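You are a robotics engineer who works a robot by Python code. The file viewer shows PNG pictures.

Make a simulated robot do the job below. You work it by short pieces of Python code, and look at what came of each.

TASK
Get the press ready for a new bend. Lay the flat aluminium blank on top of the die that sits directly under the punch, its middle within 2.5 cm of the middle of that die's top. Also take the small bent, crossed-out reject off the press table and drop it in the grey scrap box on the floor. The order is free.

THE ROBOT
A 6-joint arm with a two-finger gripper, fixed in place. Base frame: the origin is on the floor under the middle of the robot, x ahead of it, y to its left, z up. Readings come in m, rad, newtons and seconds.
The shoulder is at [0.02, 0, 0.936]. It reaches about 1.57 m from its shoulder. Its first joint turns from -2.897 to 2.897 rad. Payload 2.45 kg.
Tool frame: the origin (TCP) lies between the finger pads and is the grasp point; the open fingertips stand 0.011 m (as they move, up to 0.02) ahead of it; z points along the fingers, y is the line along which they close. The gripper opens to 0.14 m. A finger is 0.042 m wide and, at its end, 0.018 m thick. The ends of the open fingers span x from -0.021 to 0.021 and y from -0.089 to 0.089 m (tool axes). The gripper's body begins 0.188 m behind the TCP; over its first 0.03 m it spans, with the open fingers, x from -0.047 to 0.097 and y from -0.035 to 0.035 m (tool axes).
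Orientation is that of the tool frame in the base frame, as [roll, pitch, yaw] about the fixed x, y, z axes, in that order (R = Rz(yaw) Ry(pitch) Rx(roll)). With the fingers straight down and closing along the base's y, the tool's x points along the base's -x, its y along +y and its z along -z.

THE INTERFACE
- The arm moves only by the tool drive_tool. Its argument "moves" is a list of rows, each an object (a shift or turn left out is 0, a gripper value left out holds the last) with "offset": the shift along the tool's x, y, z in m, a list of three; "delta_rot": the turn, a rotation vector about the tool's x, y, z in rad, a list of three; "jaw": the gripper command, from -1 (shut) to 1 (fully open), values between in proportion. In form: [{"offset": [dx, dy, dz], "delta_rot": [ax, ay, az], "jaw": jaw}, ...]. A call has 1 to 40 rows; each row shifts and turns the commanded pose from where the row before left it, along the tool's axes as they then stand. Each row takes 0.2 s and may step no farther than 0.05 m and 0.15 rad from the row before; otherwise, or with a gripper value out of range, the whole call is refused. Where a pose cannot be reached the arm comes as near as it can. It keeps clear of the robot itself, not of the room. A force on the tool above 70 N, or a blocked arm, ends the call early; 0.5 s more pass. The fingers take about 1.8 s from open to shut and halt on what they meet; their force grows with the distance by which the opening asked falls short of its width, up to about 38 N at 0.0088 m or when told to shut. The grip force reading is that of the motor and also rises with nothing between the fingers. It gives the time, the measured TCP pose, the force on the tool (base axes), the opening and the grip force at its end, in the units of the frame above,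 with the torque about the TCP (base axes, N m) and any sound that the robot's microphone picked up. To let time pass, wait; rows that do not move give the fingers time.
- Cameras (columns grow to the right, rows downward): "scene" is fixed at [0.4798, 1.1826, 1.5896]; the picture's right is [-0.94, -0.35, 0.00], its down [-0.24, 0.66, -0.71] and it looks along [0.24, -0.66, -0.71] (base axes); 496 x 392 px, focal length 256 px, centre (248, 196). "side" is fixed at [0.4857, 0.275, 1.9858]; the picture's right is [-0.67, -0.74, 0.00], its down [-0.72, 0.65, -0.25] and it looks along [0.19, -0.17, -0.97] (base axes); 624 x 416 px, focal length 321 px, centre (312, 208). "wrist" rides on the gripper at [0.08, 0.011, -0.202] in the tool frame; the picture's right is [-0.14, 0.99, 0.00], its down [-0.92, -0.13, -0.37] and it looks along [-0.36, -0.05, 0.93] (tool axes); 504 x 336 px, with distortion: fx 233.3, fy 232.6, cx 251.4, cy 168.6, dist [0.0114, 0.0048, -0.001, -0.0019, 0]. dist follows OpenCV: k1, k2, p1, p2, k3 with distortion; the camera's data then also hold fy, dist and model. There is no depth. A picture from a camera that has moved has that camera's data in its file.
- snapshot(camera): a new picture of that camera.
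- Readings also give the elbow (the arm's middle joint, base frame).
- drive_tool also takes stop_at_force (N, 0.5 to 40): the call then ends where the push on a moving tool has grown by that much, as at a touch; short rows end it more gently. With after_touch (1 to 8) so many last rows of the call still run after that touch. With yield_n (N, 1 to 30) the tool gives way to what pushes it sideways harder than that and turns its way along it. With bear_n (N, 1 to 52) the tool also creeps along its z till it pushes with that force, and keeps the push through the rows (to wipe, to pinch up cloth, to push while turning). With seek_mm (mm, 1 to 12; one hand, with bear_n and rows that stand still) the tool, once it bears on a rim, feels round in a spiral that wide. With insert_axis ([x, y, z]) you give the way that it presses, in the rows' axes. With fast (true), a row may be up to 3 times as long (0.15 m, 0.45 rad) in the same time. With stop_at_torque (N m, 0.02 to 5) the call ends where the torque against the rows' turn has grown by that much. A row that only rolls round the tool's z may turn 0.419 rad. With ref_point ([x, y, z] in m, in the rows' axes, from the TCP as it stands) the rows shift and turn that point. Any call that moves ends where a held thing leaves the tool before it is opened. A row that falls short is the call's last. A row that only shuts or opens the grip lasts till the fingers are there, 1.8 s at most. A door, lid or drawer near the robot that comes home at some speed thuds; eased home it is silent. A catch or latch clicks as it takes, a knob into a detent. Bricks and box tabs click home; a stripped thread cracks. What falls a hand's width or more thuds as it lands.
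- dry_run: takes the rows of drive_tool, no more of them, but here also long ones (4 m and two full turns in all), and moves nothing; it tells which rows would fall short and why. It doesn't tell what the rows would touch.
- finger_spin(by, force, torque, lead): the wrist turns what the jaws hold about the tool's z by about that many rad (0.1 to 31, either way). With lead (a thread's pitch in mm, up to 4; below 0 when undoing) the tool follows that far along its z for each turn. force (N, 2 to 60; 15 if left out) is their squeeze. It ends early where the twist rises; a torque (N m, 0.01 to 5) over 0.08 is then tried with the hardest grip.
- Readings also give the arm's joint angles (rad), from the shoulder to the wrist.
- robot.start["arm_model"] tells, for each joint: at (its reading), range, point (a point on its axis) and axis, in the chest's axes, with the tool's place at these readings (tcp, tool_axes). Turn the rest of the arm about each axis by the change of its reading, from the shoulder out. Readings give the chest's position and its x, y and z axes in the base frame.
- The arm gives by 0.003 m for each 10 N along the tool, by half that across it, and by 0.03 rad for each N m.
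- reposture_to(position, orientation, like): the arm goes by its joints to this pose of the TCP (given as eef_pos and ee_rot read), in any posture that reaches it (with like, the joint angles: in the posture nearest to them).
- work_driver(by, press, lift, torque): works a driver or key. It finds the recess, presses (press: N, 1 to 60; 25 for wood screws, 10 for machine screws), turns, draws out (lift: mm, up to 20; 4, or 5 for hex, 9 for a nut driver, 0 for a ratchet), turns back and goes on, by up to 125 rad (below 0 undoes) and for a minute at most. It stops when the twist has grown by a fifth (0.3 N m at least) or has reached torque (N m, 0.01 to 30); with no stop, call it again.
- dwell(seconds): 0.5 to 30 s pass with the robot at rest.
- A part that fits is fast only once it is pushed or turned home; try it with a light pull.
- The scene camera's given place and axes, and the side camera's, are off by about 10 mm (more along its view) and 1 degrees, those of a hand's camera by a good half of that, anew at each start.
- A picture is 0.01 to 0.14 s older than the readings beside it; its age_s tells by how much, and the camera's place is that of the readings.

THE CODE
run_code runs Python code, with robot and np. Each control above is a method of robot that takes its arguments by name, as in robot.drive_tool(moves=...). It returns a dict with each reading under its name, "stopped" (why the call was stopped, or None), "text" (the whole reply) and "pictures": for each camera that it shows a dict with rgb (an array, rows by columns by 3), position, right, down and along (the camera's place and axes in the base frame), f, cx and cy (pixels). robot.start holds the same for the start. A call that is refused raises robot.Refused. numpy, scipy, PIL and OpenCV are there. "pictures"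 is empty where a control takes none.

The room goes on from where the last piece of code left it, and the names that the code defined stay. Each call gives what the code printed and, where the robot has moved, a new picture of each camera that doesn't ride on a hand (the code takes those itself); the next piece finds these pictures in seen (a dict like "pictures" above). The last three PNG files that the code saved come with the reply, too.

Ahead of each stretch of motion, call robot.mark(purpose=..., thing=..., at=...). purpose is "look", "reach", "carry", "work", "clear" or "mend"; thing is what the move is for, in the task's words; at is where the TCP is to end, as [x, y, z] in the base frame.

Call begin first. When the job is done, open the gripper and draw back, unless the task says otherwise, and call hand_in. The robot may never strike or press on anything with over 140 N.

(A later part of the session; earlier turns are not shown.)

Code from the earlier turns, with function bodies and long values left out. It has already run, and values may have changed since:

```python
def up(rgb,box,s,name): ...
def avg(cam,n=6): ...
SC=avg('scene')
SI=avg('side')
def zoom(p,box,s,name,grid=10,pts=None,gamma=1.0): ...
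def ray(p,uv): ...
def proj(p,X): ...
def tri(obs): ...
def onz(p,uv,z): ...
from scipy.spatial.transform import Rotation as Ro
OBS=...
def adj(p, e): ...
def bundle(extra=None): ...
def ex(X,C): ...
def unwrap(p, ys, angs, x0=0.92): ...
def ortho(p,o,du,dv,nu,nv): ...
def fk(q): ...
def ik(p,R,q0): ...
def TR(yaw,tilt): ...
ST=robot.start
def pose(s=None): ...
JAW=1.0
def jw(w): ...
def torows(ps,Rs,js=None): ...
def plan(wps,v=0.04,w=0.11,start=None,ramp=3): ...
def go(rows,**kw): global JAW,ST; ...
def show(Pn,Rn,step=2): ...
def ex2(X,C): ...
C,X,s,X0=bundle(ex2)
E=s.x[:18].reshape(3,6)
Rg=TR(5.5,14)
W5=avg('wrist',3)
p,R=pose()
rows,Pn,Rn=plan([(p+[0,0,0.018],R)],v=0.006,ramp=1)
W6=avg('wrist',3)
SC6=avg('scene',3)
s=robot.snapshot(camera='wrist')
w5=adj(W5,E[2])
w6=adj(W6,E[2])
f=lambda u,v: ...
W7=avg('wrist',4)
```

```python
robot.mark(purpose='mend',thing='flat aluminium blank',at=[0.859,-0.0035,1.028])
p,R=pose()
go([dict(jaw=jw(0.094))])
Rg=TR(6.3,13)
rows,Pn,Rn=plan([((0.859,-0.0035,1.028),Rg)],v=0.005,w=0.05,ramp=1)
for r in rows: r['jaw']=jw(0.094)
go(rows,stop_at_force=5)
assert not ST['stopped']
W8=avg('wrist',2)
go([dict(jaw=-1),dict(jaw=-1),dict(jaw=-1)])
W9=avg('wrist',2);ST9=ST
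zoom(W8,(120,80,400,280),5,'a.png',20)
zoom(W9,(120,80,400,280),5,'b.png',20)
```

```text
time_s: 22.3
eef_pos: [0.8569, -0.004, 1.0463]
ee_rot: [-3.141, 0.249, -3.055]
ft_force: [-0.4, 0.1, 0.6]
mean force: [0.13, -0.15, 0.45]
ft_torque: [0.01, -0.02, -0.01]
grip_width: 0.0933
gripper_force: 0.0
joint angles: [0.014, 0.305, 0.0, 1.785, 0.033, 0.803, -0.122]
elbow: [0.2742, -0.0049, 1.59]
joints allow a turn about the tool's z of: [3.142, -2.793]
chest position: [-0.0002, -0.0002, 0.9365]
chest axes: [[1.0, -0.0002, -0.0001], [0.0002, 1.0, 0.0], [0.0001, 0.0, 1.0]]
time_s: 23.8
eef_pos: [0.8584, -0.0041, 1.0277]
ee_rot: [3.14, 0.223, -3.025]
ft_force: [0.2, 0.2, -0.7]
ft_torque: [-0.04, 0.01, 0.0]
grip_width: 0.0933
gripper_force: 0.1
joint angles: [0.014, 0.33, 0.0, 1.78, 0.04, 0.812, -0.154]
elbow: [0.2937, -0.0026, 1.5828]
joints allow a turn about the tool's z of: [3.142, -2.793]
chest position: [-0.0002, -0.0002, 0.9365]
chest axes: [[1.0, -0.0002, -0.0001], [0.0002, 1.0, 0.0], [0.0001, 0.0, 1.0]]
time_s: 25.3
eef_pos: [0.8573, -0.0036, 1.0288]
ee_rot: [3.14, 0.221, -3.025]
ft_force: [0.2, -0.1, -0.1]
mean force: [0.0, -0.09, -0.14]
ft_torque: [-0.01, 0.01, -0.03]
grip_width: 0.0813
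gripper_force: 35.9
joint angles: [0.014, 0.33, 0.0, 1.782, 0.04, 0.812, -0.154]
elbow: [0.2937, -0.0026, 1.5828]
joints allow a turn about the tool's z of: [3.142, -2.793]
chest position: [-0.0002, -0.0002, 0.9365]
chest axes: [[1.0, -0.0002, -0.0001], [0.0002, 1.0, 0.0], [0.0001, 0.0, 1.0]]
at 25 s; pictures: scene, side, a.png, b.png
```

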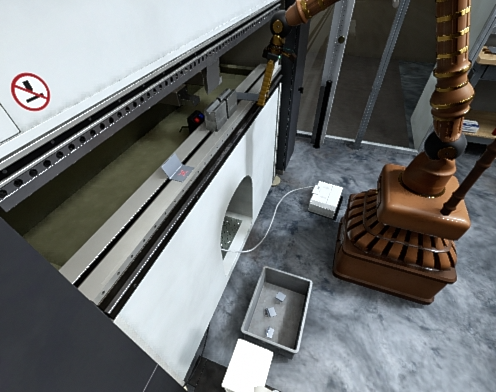

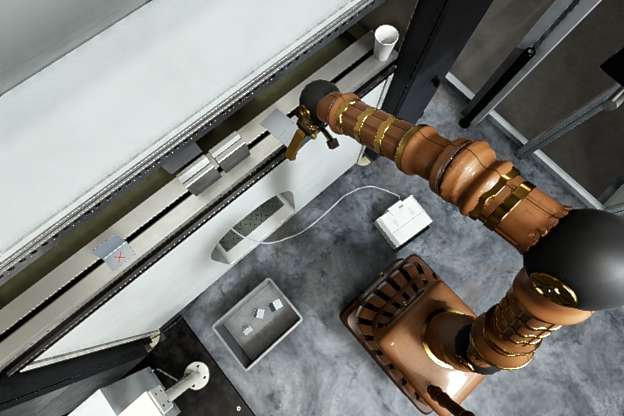

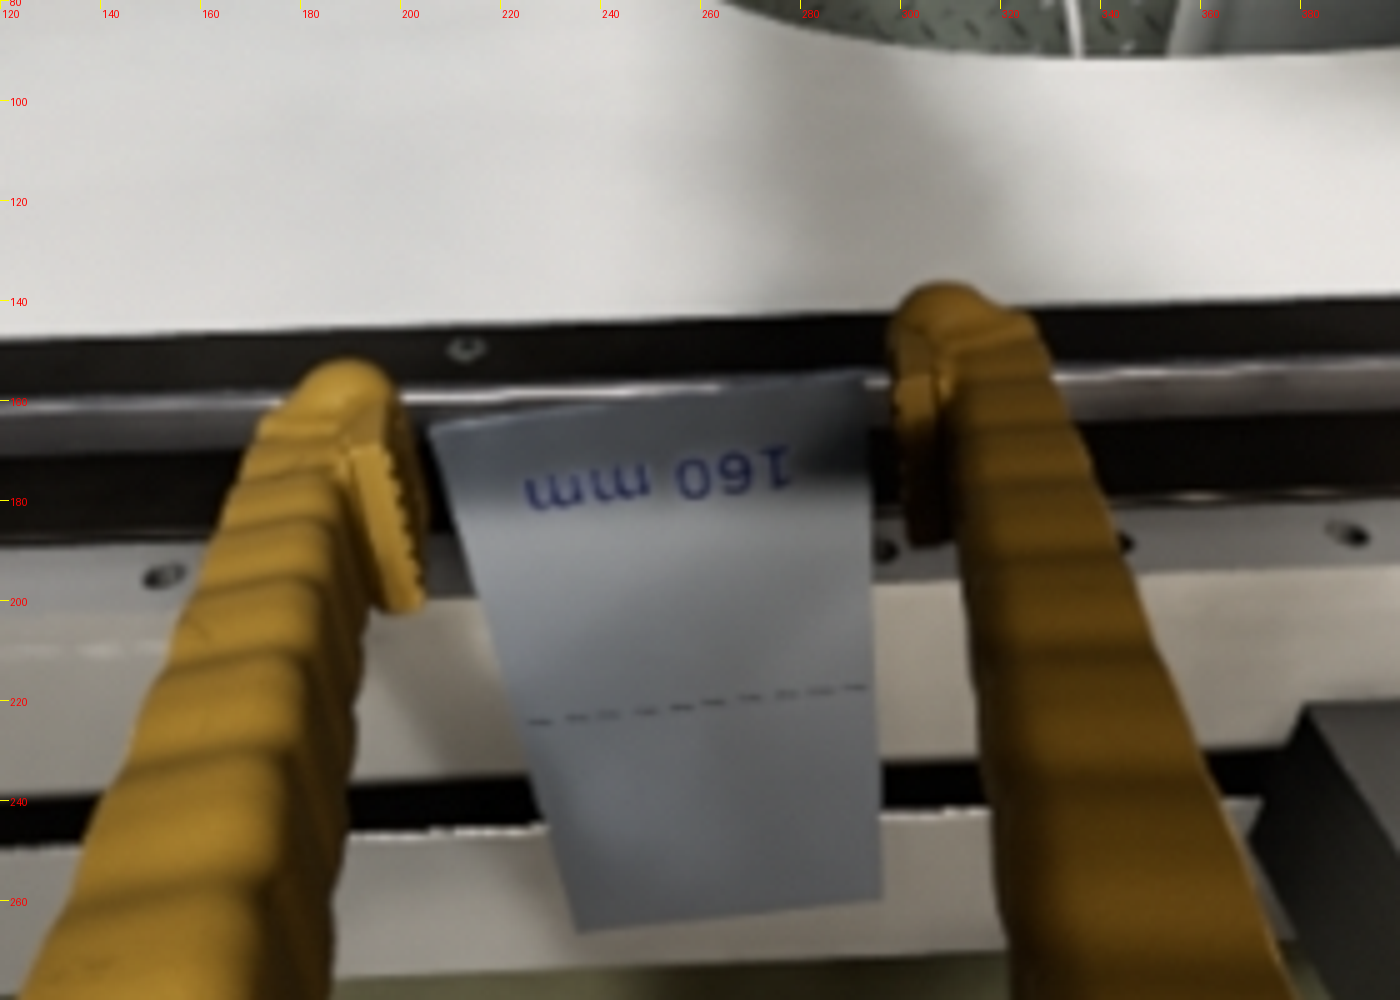

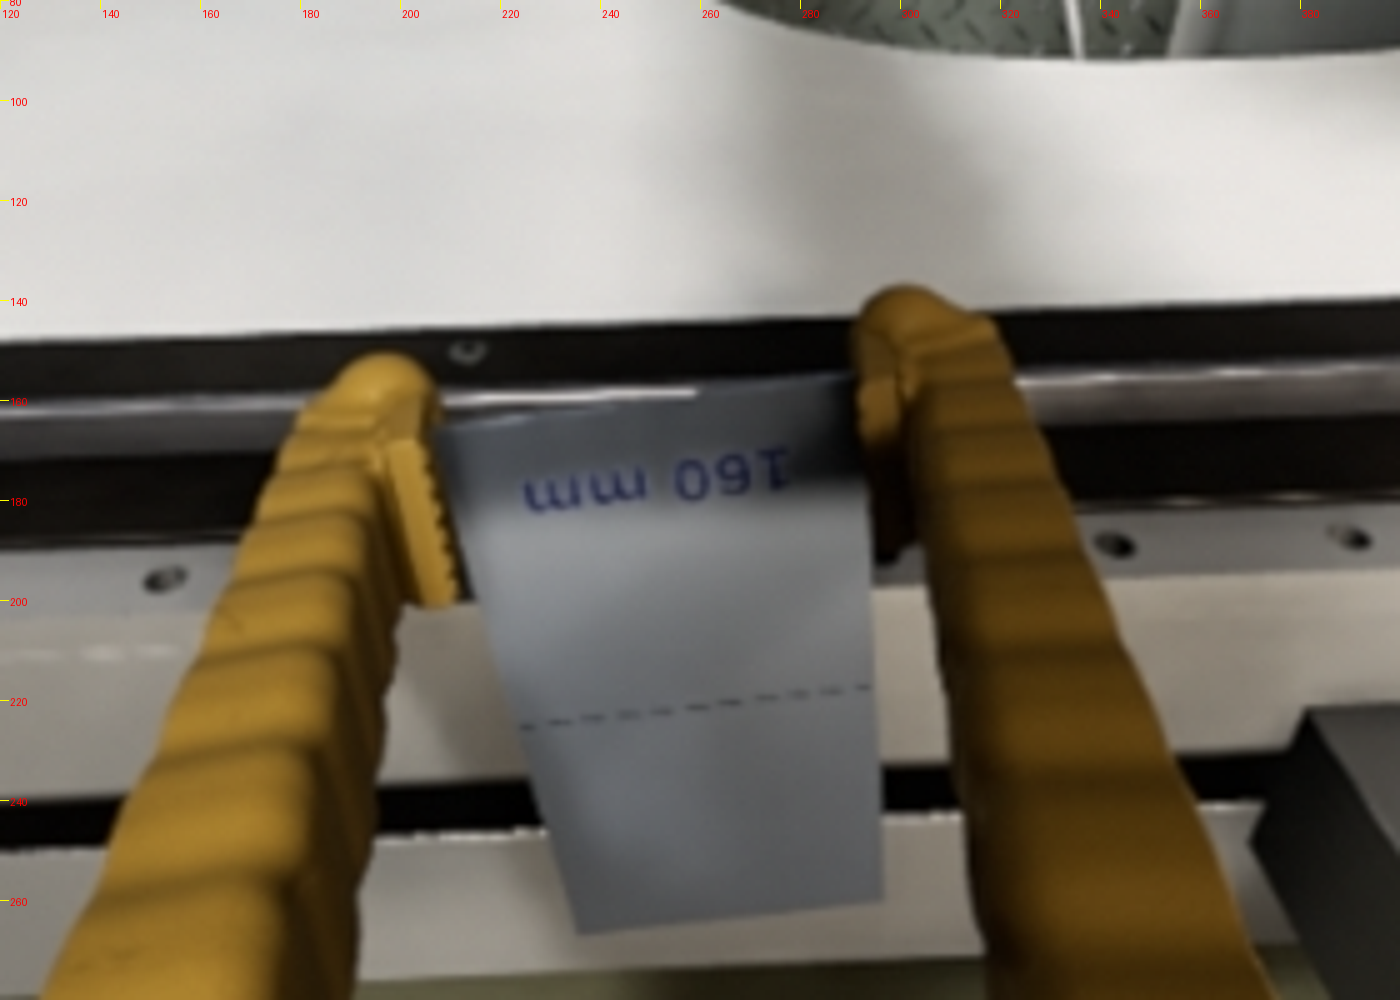

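```python
robot.mark(purpose='carry',thing='flat aluminium blank',at=[0.891,0.305,1.12])
p,R=pose()
rows,Pn,Rn=plan([(p+[0,0,0.010],R)],v=0.004,ramp=1)
for r in rows: r['jaw']=-1
go(rows)
W10=avg('wrist',2);ST10=ST
zoom(W10,(120,80,400,280),5,'a.png',20)
```

```text
time_s: 26.4
eef_pos: [0.8589, -0.0028, 1.0388]
ee_rot: [3.14, 0.219, -3.024]
ft_force: [0.5, -0.2, 0.0]
ft_torque: [-0.02, 0.07, 0.0]
grip_width: 0.0813
gripper_force: 35.3
joint angles: [0.014, 0.325, 0.0, 1.77, 0.04, 0.831, -0.152]
elbow: [0.2919, -0.0025, 1.5827]
joints allow a turn about the tool's z of: [3.142, -2.793]
chest position: [-0.0002, -0.0002, 0.9365]
chest axes: [[1.0, -0.0002, -0.0001], [0.0002, 1.0, 0.0], [0.0001, 0.0, 1.0]]
at 26 s; pictures: scene, side, a.png
```

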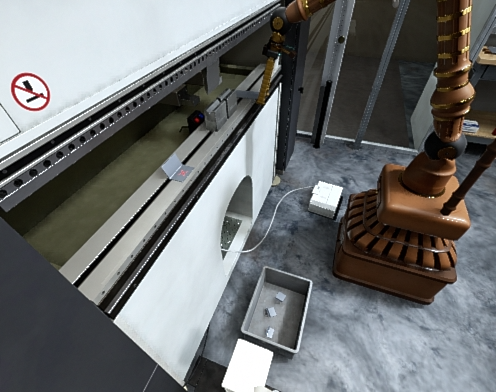

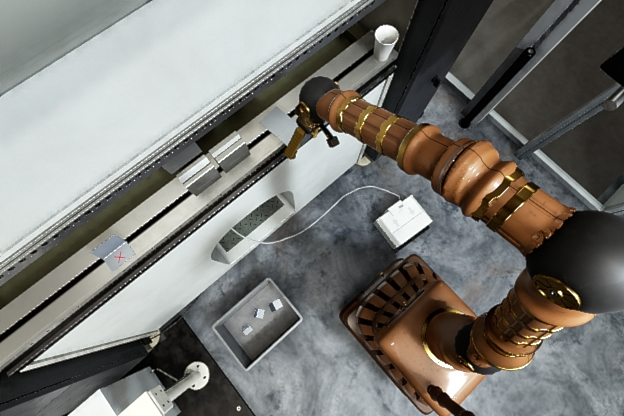

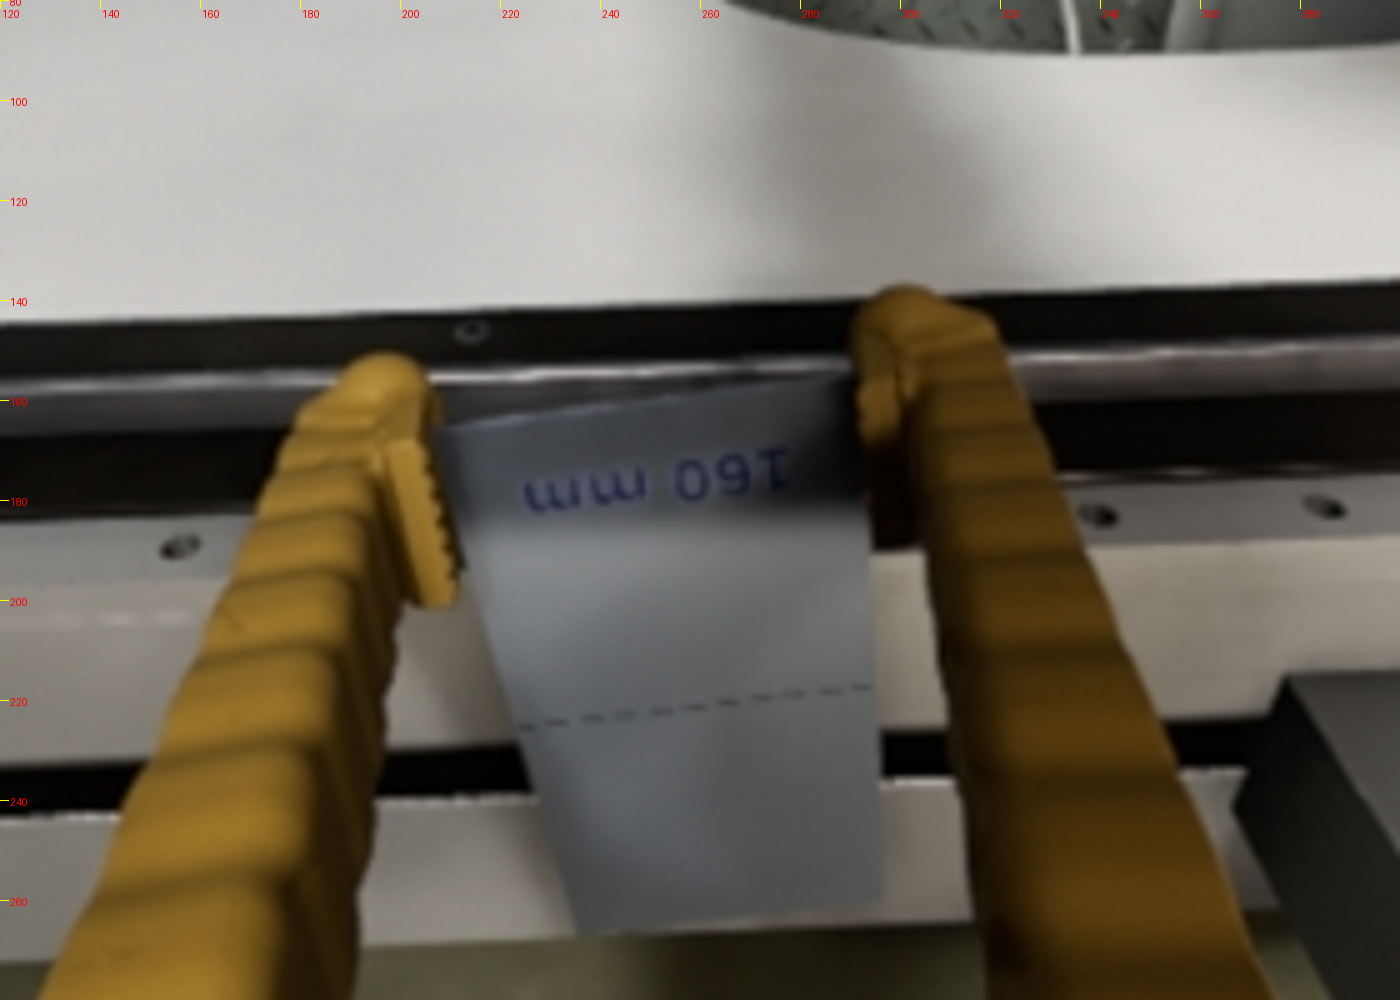

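```python
w8=adj(W8,E[2]);w9=adj(W9,E[2])
cs8=np.array([onz(w8,f(*uv),1.032) for uv in [(429,427),(866,366),(579,933),(883,898)]]);print(cs8,cs8.mean(0))
cs=np.array([onz(w9,f(*uv),1.032) for uv in [(429,430),(866,369),(579,936),(884,901)]]);print(cs,cs.mean(0))
d=cs[2]+cs[3]-cs[0]-cs[1];byaw=np.arctan2(d[1],d[0]);print(np.degrees(byaw))
p9,R9=pose(ST9);BT=(cs-p9)@R9
Rp=Ro.from_euler('z',-byaw).as_matrix()@R9
die=np.array([0.9585,0.3052,1.1215])
pp=die-Rp@BT.mean(0);print('place tcp',pp)
p,R=pose()
Rm=Ro.from_euler('z',-byaw*0.4).as_matrix()@R9
rows,Pn,Rn=plan([((0.864,0.008,1.10),Rm),((0.870,0.07,1.143),Ro.from_euler('z',-byaw*0.7).as_matrix()@R9),((0.876,0.24,1.143),Rp),(pp+[-0.010,0,0.014],Rp)],v=0.026,ramp=3)
for a,b in zip(Pn,Rn):
    c=a+BT@b.T;print(a,'ymax',round(c[:,1].max(),3),'xmax',round(c[:,0].max(),3),'z',round(c[:,2].min(),3))
for r in rows: r['jaw']=-1
robot.mark(purpose='carry',thing='flat aluminium blank',at=pp.tolist())
go(rows)
W11=avg('wrist',3);ST11=ST;SC11=avg('scene',3)
zoom(W11,(0,0,504,336),3,'a.png',20)
zoom(SC11,(170,10,300,140),8,'b.png',10)
```

```text
[[ 0.8515 -0.0461  1.032 ]
 [ 0.8412  0.0344  1.032 ]
 [ 1.0134 -0.0275  1.032 ]
 [ 1.0029  0.0521  1.032 ]] [0.9272 0.0032 1.032 ]
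[[ 0.8514 -0.0465  1.032 ]
 [ 0.841   0.034   1.032 ]
 [ 1.0134 -0.0279  1.032 ]
 [ 1.0029  0.052   1.032 ]] [0.9272 0.0029 1.032 ]
6.452330678371463
place tcp [0.8883 0.3066 1.1183]
[ 0.8589 -0.0028  1.0388] ymax 0.053 xmax 1.015 z 1.042
[ 0.8594 -0.0027  1.046 ] ymax 0.052 xmax 1.015 z 1.049
[ 0.8605 -0.0016  1.06  ] ymax 0.052 xmax 1.016 z 1.063
[0.862  0.0017 1.0791] ymax 0.053 xmax 1.017 z 1.082
[0.864  0.0081 1.1002] ymax 0.057 xmax 1.019 z 1.103
[0.8662 0.0223 1.1193] ymax 0.069 xmax 1.021 z 1.123
[0.8683 0.0454 1.1359] ymax 0.091 xmax 1.022 z 1.139
[0.87   0.0697 1.143 ] ymax 0.114 xmax 1.024 z 1.146
[0.8712 0.0927 1.143 ] ymax 0.136 xmax 1.025 z 1.146
[0.8722 0.1171 1.143 ] ymax 0.159 xmax 1.025 z 1.146
[0.873  0.1423 1.143 ] ymax 0.183 xmax 1.026 z 1.146
[0.8738 0.1681 1.143 ] ymax 0.208 xmax 1.027 z 1.146
[0.8746 0.194  1.143 ] ymax 0.233 xmax 1.027 z 1.146
[0.8753 0.2197 1.143 ] ymax 0.259 xmax 1.028 z 1.146
[0.8762 0.2448 1.1429] ymax 0.284 xmax 1.029 z 1.146
[0.877  0.2696 1.1401] ymax 0.309 xmax 1.029 z 1.143
[0.8777 0.2881 1.1363] ymax 0.327 xmax 1.03 z 1.14
[0.8781 0.3004 1.1336] ymax 0.34 xmax 1.031 z 1.137
[0.8783 0.3066 1.1323] ymax 0.346 xmax 1.031 z 1.136
time_s: 30.3
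eef_pos: [0.878, 0.3062, 1.1308]
ee_rot: [3.141, 0.228, -3.139]
ft_force: [0.1, -0.2, -0.3]
ft_torque: [0.03, 0.03, -0.03]
grip_width: 0.0813
gripper_force: 35.6
joint angles: [-0.372, 0.38, 0.0, 1.504, -0.094, 1.045, 0.407]
elbow: [0.305, 0.1105, 1.5666]
joints allow a turn about the tool's z of: [2.618, -3.316]
chest position: [-0.0002, -0.0001, 0.9365]
chest axes: [[1.0, -0.0002, -0.0001], [0.0002, 1.0, -0.0001], [0.0001, 0.0001, 1.0]]
at 30 s; pictures: scene, side, a.png, b.png
```

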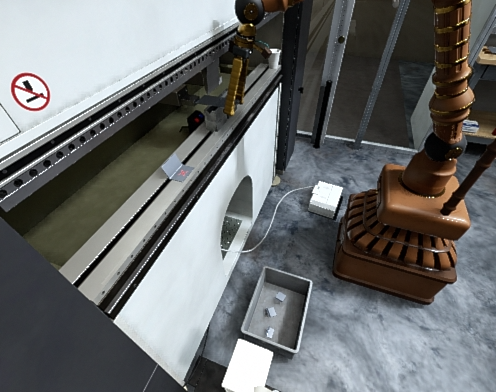

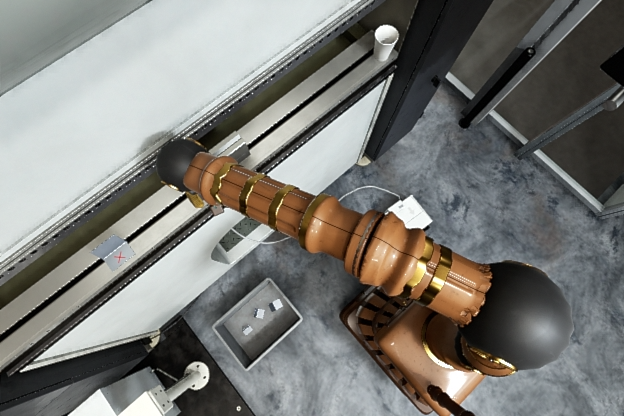

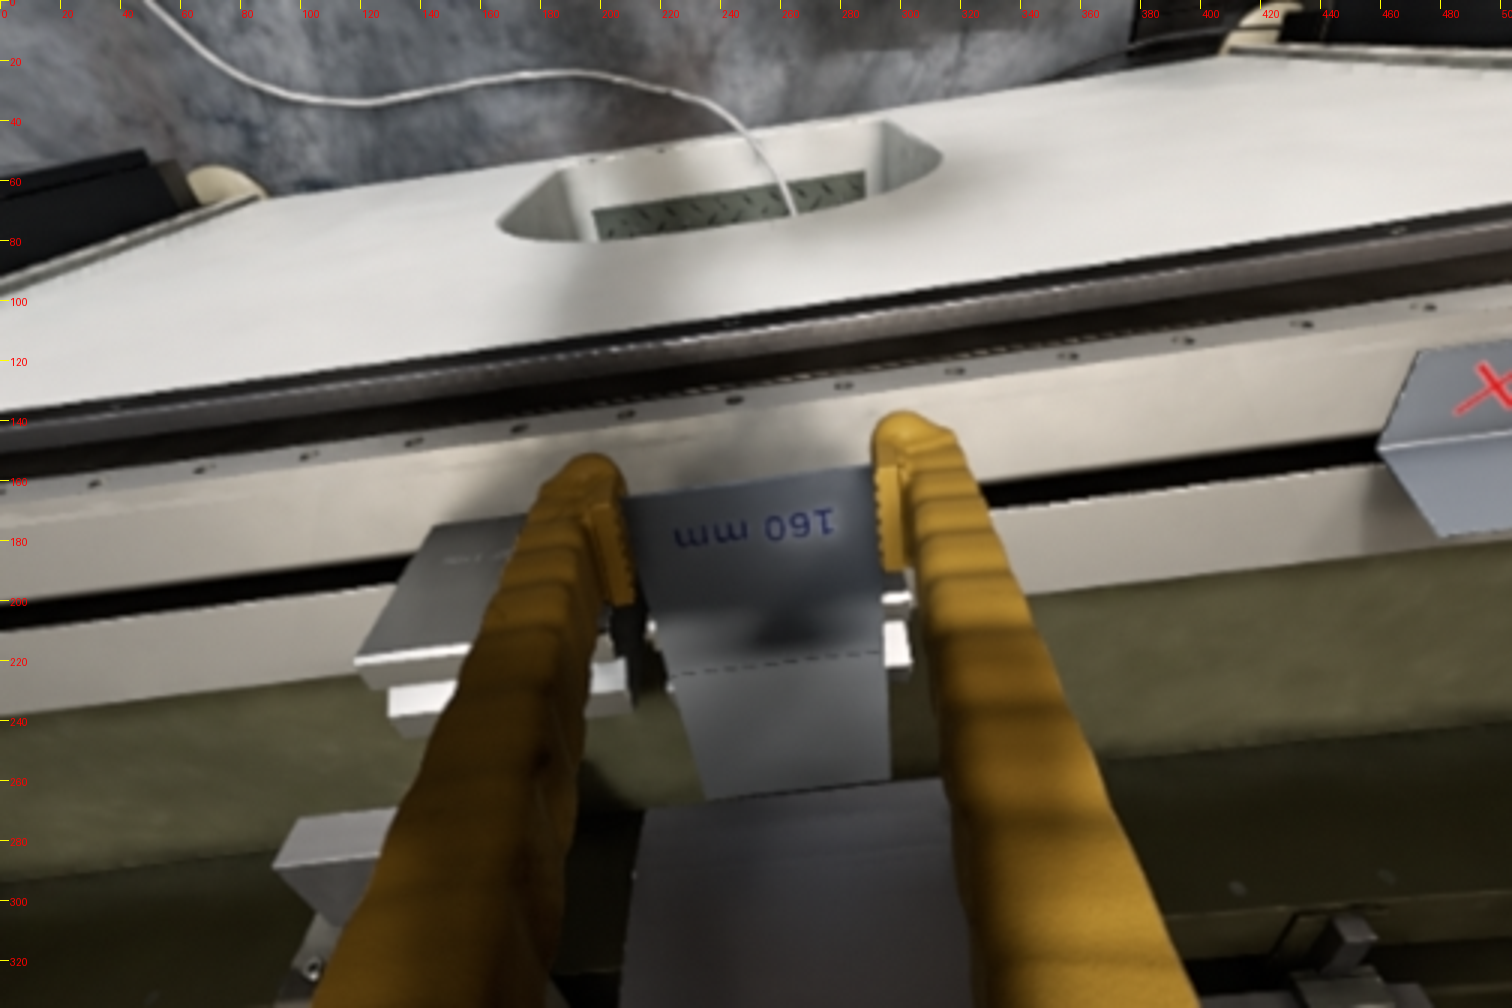

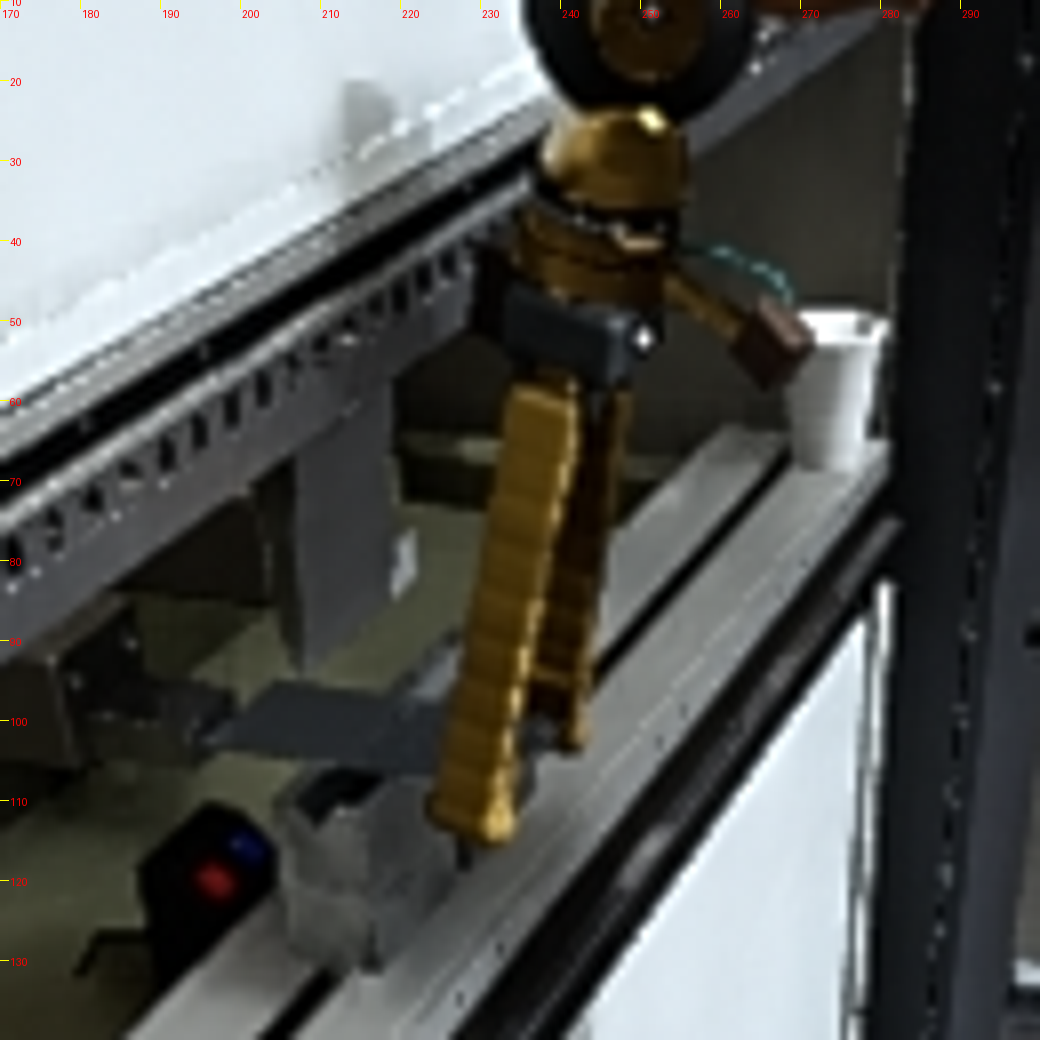

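```python
w11=adj(W11,E[2]);p,R=pose()
for n in ['d1NL','d1NR','d1FL','d1FR','pL','pR','d2NR','d2FR','d2bNR','g1TR','rNR','rBR','rTR']: print(n,proj(w11,X[n])*3)
c=p+BT@R.T;print(c,c.mean(0))
print('dash',[onz(w11,(u/3,v/3),c[:,2].mean()) for u,v in [(668,677),(884,652)]])
print('reject',[onz(w11,(u/3,v/3),z) for u,v,z in [(1419,351,1.032),(1377,450,1.033),(1440,538,1.078)]])
zoom(SC11,(180,80,260,140),14,'b.png',10,pts=proj(C['SC'],np.vstack([c,X['g2TL'],X['g2TR']])),gamma=0.6)
```

```text
d1NL [902.9498 594.6655]
d1NR [641.9502 627.9442]
d1FL [901.4772 678.1536]
d1FR [667.2523 706.9914]
pL [941.1814 775.1508]
pR [634.6821 807.2601]
d2NR [351.4861 660.0951]
d2FR [399.0595 737.257 ]
d2bNR [431.5841 525.2149]
g1TR [263.7122 865.2441]
rNR [1408.1523  356.4589]
rBR [1367.8695  454.0567]
rTR [1429.7571  541.6122]
[[0.8672 0.2643 1.134 ]
 [0.8661 0.3454 1.1339]
 [1.0303 0.2643 1.1351]
 [1.029  0.3448 1.135 ]] [0.9482 0.3047 1.1345]
dash [array([0.9483, 0.2638, 1.1345]), array([0.9476, 0.3453, 1.1345])]
reject [array([0.9072, 0.5966, 1.032 ]), array([0.9569, 0.5969, 1.033 ]), array([0.9754, 0.5969, 1.078 ])]
at 30 s; pictures: b.png
```

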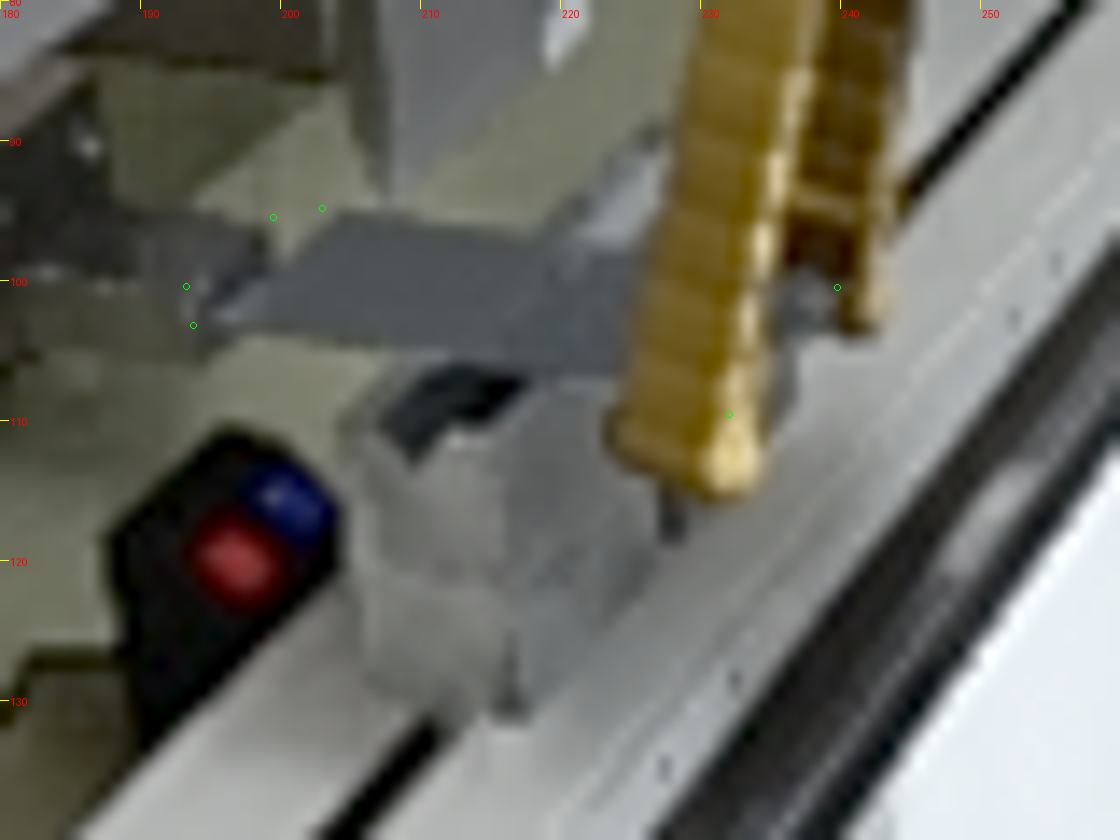

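```python
p,R=pose()
st=[(0.002,0.0006,-0.0015),(0.003,0.0008,-0.0025),(0.002,0.0006,-0.0025),(0,0,-0.0018)]+[(0,0,-0.001)]*10
robot.mark(purpose='carry',thing='flat aluminium blank',at=[0.885,0.308,1.118])
go([dict(offset=(R.T@np.array(d)).tolist(),jaw=-1) for d in st],stop_at_force=2.5)
W12=avg('wrist',3);ST12=ST;SC12=avg('scene',3)
zoom(W12,(140,120,380,290),5,'a.png',20)
zoom(SC12,(180,80,260,140),14,'b.png',10,gamma=0.6)
```

```text
time_s: 33.0
eef_pos: [0.8854, 0.3082, 1.1185]
ee_rot: [3.141, 0.229, -3.137]
ft_force: [0.4, 0.2, 1.0]
ft_torque: [0.02, 0.02, -0.04]
grip_width: 0.0813
gripper_force: 35.5
joint angles: [-0.37, 0.396, 0.0, 1.506, -0.094, 1.026, 0.407]
elbow: [0.3129, 0.1128, 1.5631]
joints allow a turn about the tool's z of: [2.618, -3.316]
chest position: [-0.0002, -0.0001, 0.9365]
chest axes: [[1.0, -0.0002, -0.0001], [0.0002, 1.0, -0.0001], [0.0001, 0.0001, 1.0]]
stopped in row 11: the force on the tool changed by as much as was asked; the commanded pose now lies on the row's line, as far along as the tool got
at 33 s; pictures: scene, side, a.png, b.png
```

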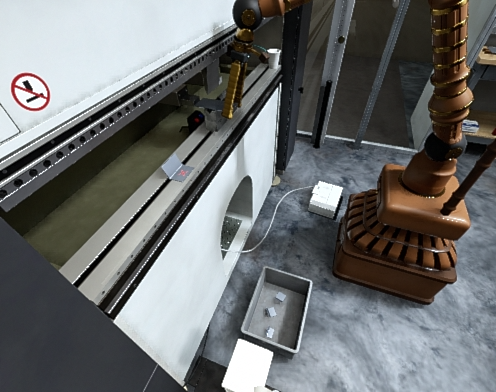

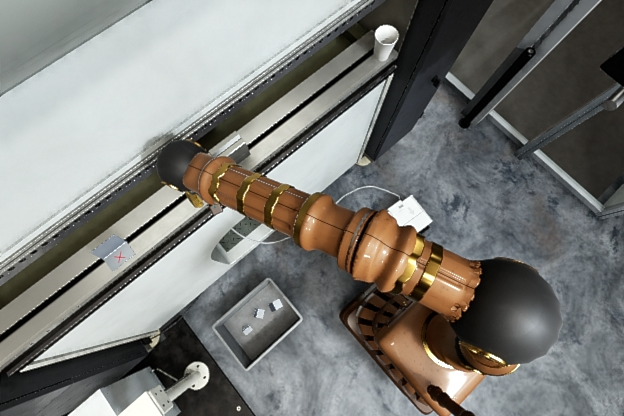

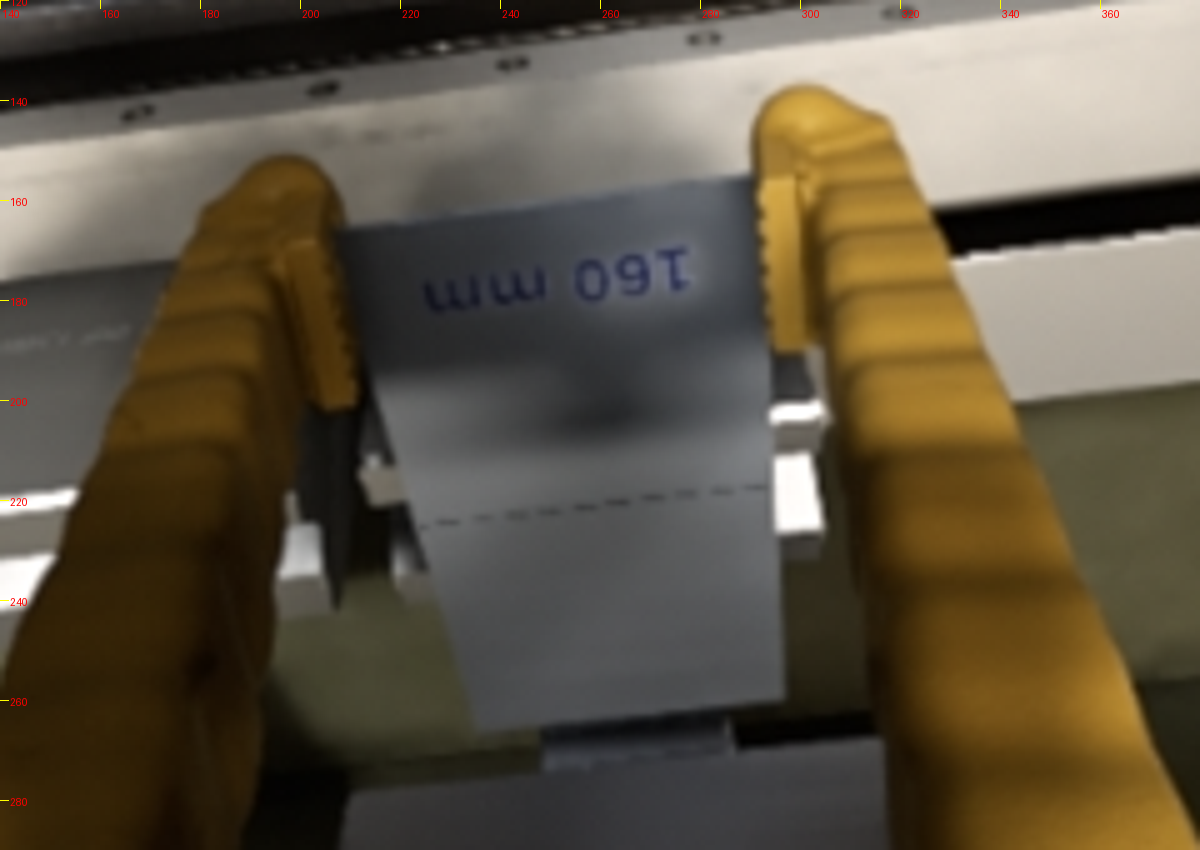

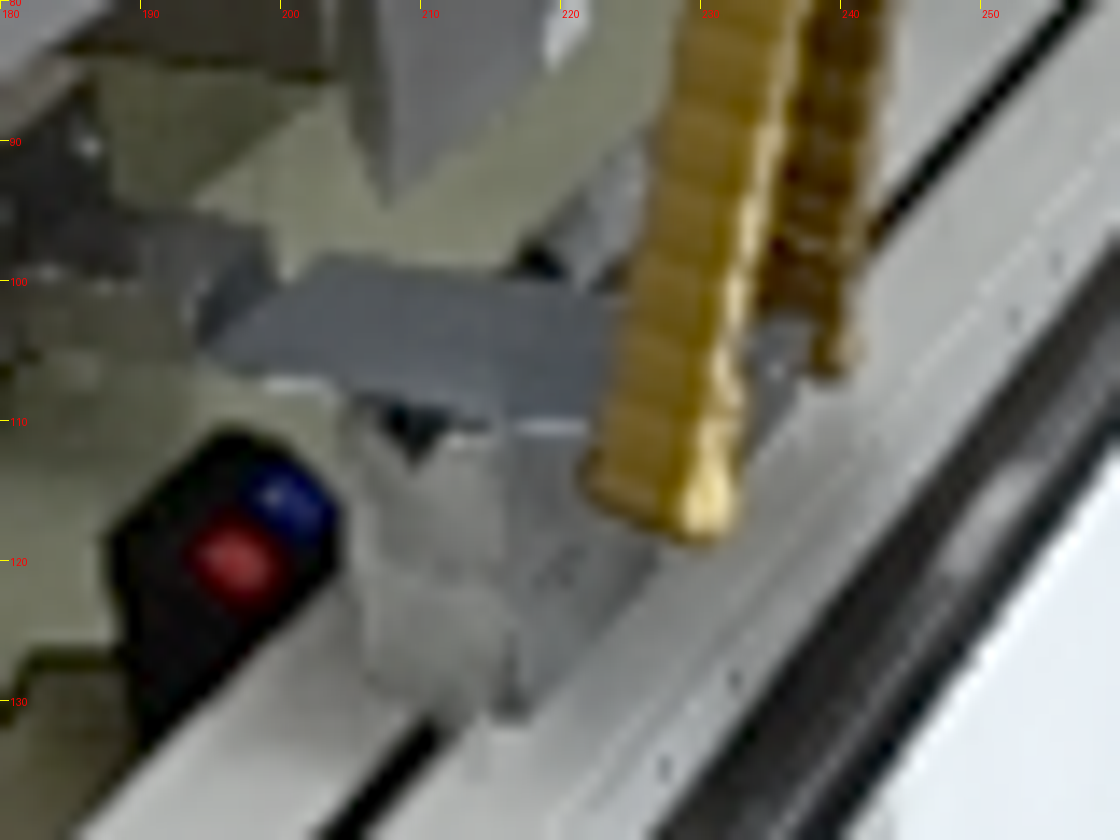

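```python
robot.mark(purpose='clear',thing='flat aluminium blank',at=[0.832,0.308,1.122])
go([dict(jaw=jw(0.11))])
p,R=pose()
rows,Pn,Rn=plan([((0.832,p[1],1.122),TR(0,16))],v=0.018,ramp=1)
for r in rows: r['jaw']=jw(0.11)
go(rows)
assert not ST['stopped']
W13=avg('wrist',2);ST13=ST
Rr=TR(0,48);gr=np.array([0.969,0.635,1.062])
robot.mark(purpose='reach',thing='bent crossed-out reject',at=gr.tolist())
rows,Pn,Rn=plan([((0.832,0.45,1.125),TR(0,30)),((0.87,0.59,1.125),TR(0,44)),(gr-0.07*Rr[:,2],Rr)],v=0.036,ramp=2)
for r in rows: r['jaw']=jw(0.11)
go(rows)
W14=avg('wrist',3);ST14=ST
zoom(W13,(140,120,380,320),5,'a.png',20)
zoom(W14,(0,0,504,336),3,'b.png',20)
```

```text
time_s: 34.2
eef_pos: [0.8857, 0.3083, 1.1187]
ee_rot: [3.141, 0.228, -3.137]
ft_force: [-0.5, -0.6, -0.1]
mean force: [-0.04, 0.09, 0.24]
ft_torque: [-0.02, 0.0, 0.01]
grip_width: 0.1105
gripper_force: 0.1
joint angles: [-0.37, 0.396, 0.0, 1.504, -0.094, 1.028, 0.407]
elbow: [0.3129, 0.1128, 1.5631]
joints allow a turn about the tool's z of: [2.618, -3.316]
chest position: [-0.0002, -0.0001, 0.9365]
chest axes: [[1.0, -0.0002, -0.0001], [0.0002, 1.0, -0.0001], [0.0001, 0.0001, 1.0]]
time_s: 35.4
eef_pos: [0.8304, 0.31, 1.1207]
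ee_rot: [3.14, 0.28, 3.14]
ft_force: [0.2, -0.1, 0.8]
ft_torque: [0.0, 0.01, -0.02]
grip_width: 0.1105
gripper_force: 0.1
joint angles: [-0.405, 0.307, 0.0, 1.644, -0.134, 0.935, 0.471]
elbow: [0.2588, 0.102, 1.5867]
joints allow a turn about the tool's z of: [2.443, -3.491]
chest position: [-0.0002, -0.0001, 0.9365]
chest axes: [[1.0, -0.0002, -0.0001], [0.0002, 1.0, -0.0001], [0.0001, 0.0001, 1.0]]
time_s: 38.2
eef_pos: [0.9186, 0.6341, 1.1078]
ee_rot: [-3.14, 0.829, 3.137]
ft_force: [0.3, 1.3, -0.7]
ft_torque: [-0.01, -0.04, 0.01]
grip_width: 0.1105
gripper_force: 0.1
joint angles: [-0.764, 0.538, 0.0, 1.47, -0.922, 0.702, 1.368]
elbow: [0.3061, 0.2748, 1.5135]
joints allow a turn about the tool's z of: [1.571, -4.363]
chest position: [-0.0002, -0.0001, 0.9365]
chest axes: [[1.0, -0.0002, -0.0001], [0.0002, 1.0, -0.0001], [0.0001, 0.0001, 1.0]]
at 38 s; pictures: scene, side, a.png, b.png
```

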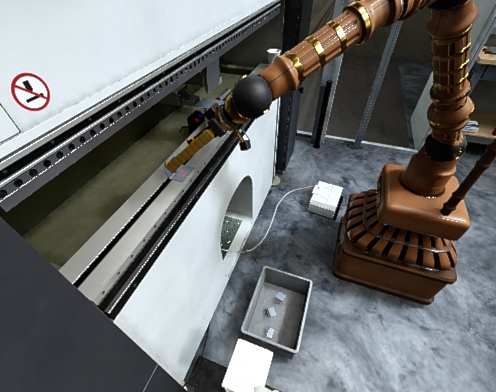

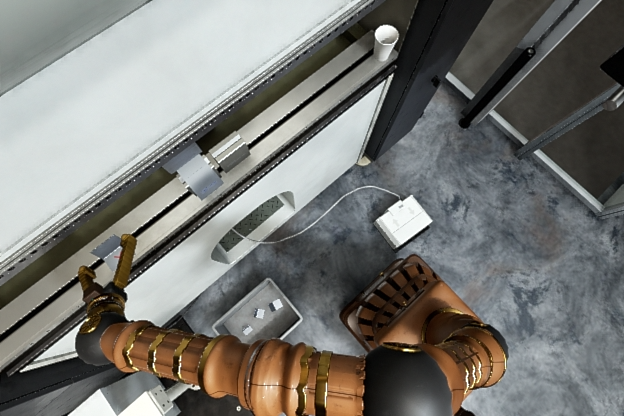

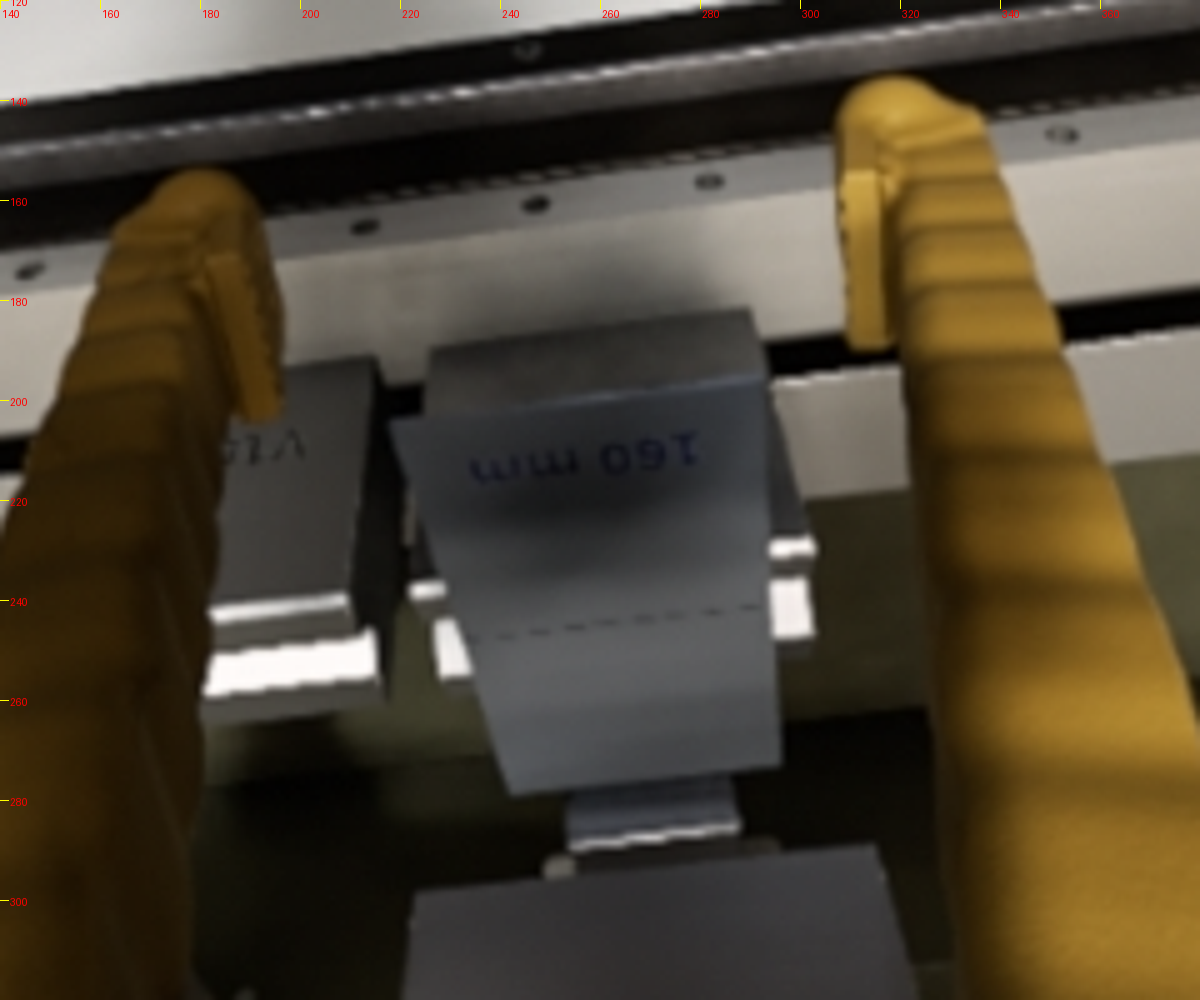

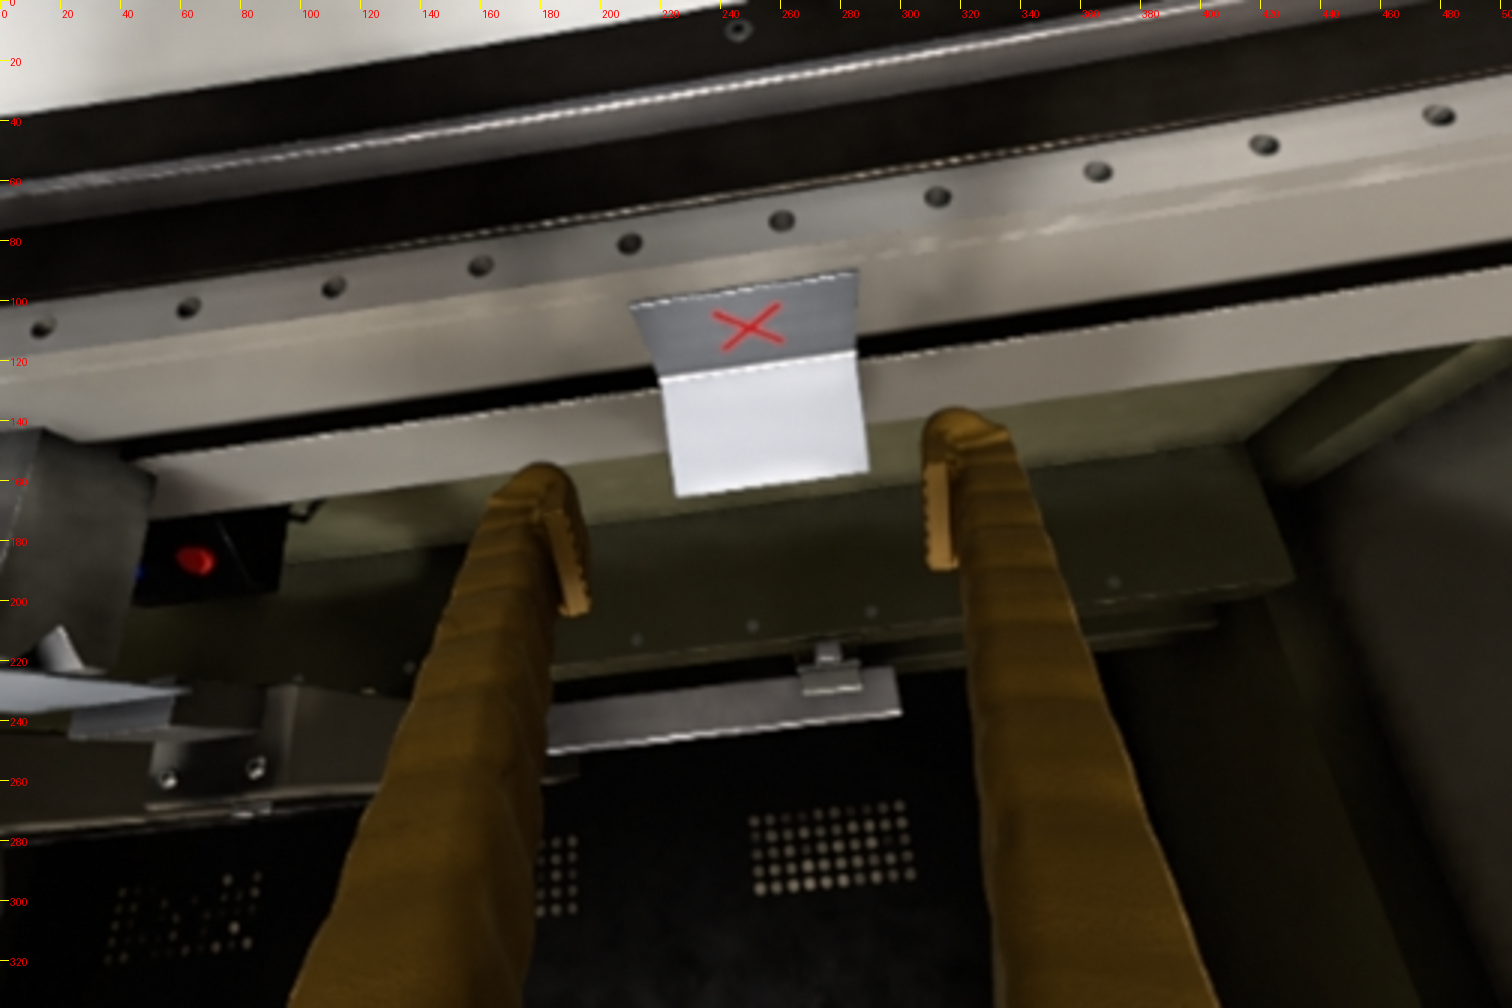

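```python
w13=adj(W13,E[2]);w14=adj(W14,E[2])
g=lambda u,v:(140+u/5,120+v/5)
cb=np.array([onz(w13,g(*uv),1.122) for uv in [(390,420),(767,374),(511,797),(781,765)]]);print('blank',cb.mean(0))
cd=np.array([onz(w13,g(*uv),1.120) for uv in [(410,594),(816,548),(443,699),(814,654)]]);print('die',cd,cd.mean(0))
ro={'rNR':(629,303),'rNL':(858,268),'rBR':(660,378),'rBL':(856,350),'rTR':(676,497),'rTL':(869,470)}
for n,uv in ro.items():
    uv=np.array(uv)/3
    print(n,X[n],tri([(w14,uv)]*4+[(C[c],np.array(OBS[n][c])) for c in ('SI','SC')])[0])
for n,uv in {'rNR':(1419,351),'rBR':(1377,450),'rTR':(1440,538)}.items(): print(n,tri([(w14,np.array(ro[n])/3),(w11,np.array(uv)/3)]))
zoom(SI,(40,260,320,416),5,'a.png',10)
zoom(SC,(180,250,340,392),7,'b.png',10)
```

```text
blank [0.953  0.3058 1.122 ]
die [[0.9348 0.2558 1.12  ]
 [0.9348 0.3571 1.12  ]
 [0.9831 0.2548 1.12  ]
 [0.9808 0.3567 1.12  ]] [0.9584 0.3061 1.12  ]
rNR [0.9089 0.5924 1.0325] [0.9084 0.5952 1.0316]
rNL [0.9095 0.6715 1.0316] [0.9085 0.6745 1.031 ]
rBR [0.9576 0.592  1.0344] [0.958  0.5947 1.0323]
rBL [0.9573 0.6712 1.0329] [0.956  0.675  1.0328]
rTR [0.9764 0.5927 1.0785] [0.9758 0.5951 1.0779]
rTL [0.9756 0.6714 1.0788] [0.9758 0.6745 1.0775]
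rNR (array([0.9072, 0.5965, 1.0321]), [array([ 0., -0.]), array([0., 0.])])
rBR (array([0.9563, 0.5962, 1.0331]), [array([0.2, 0.4]), array([-0.2, -0.3])])
rTR (array([0.9748, 0.5962, 1.0784]), [array([0.1, 0.1]), array([-0.1, -0.1])])
at 38 s; pictures: a.png, b.png
```

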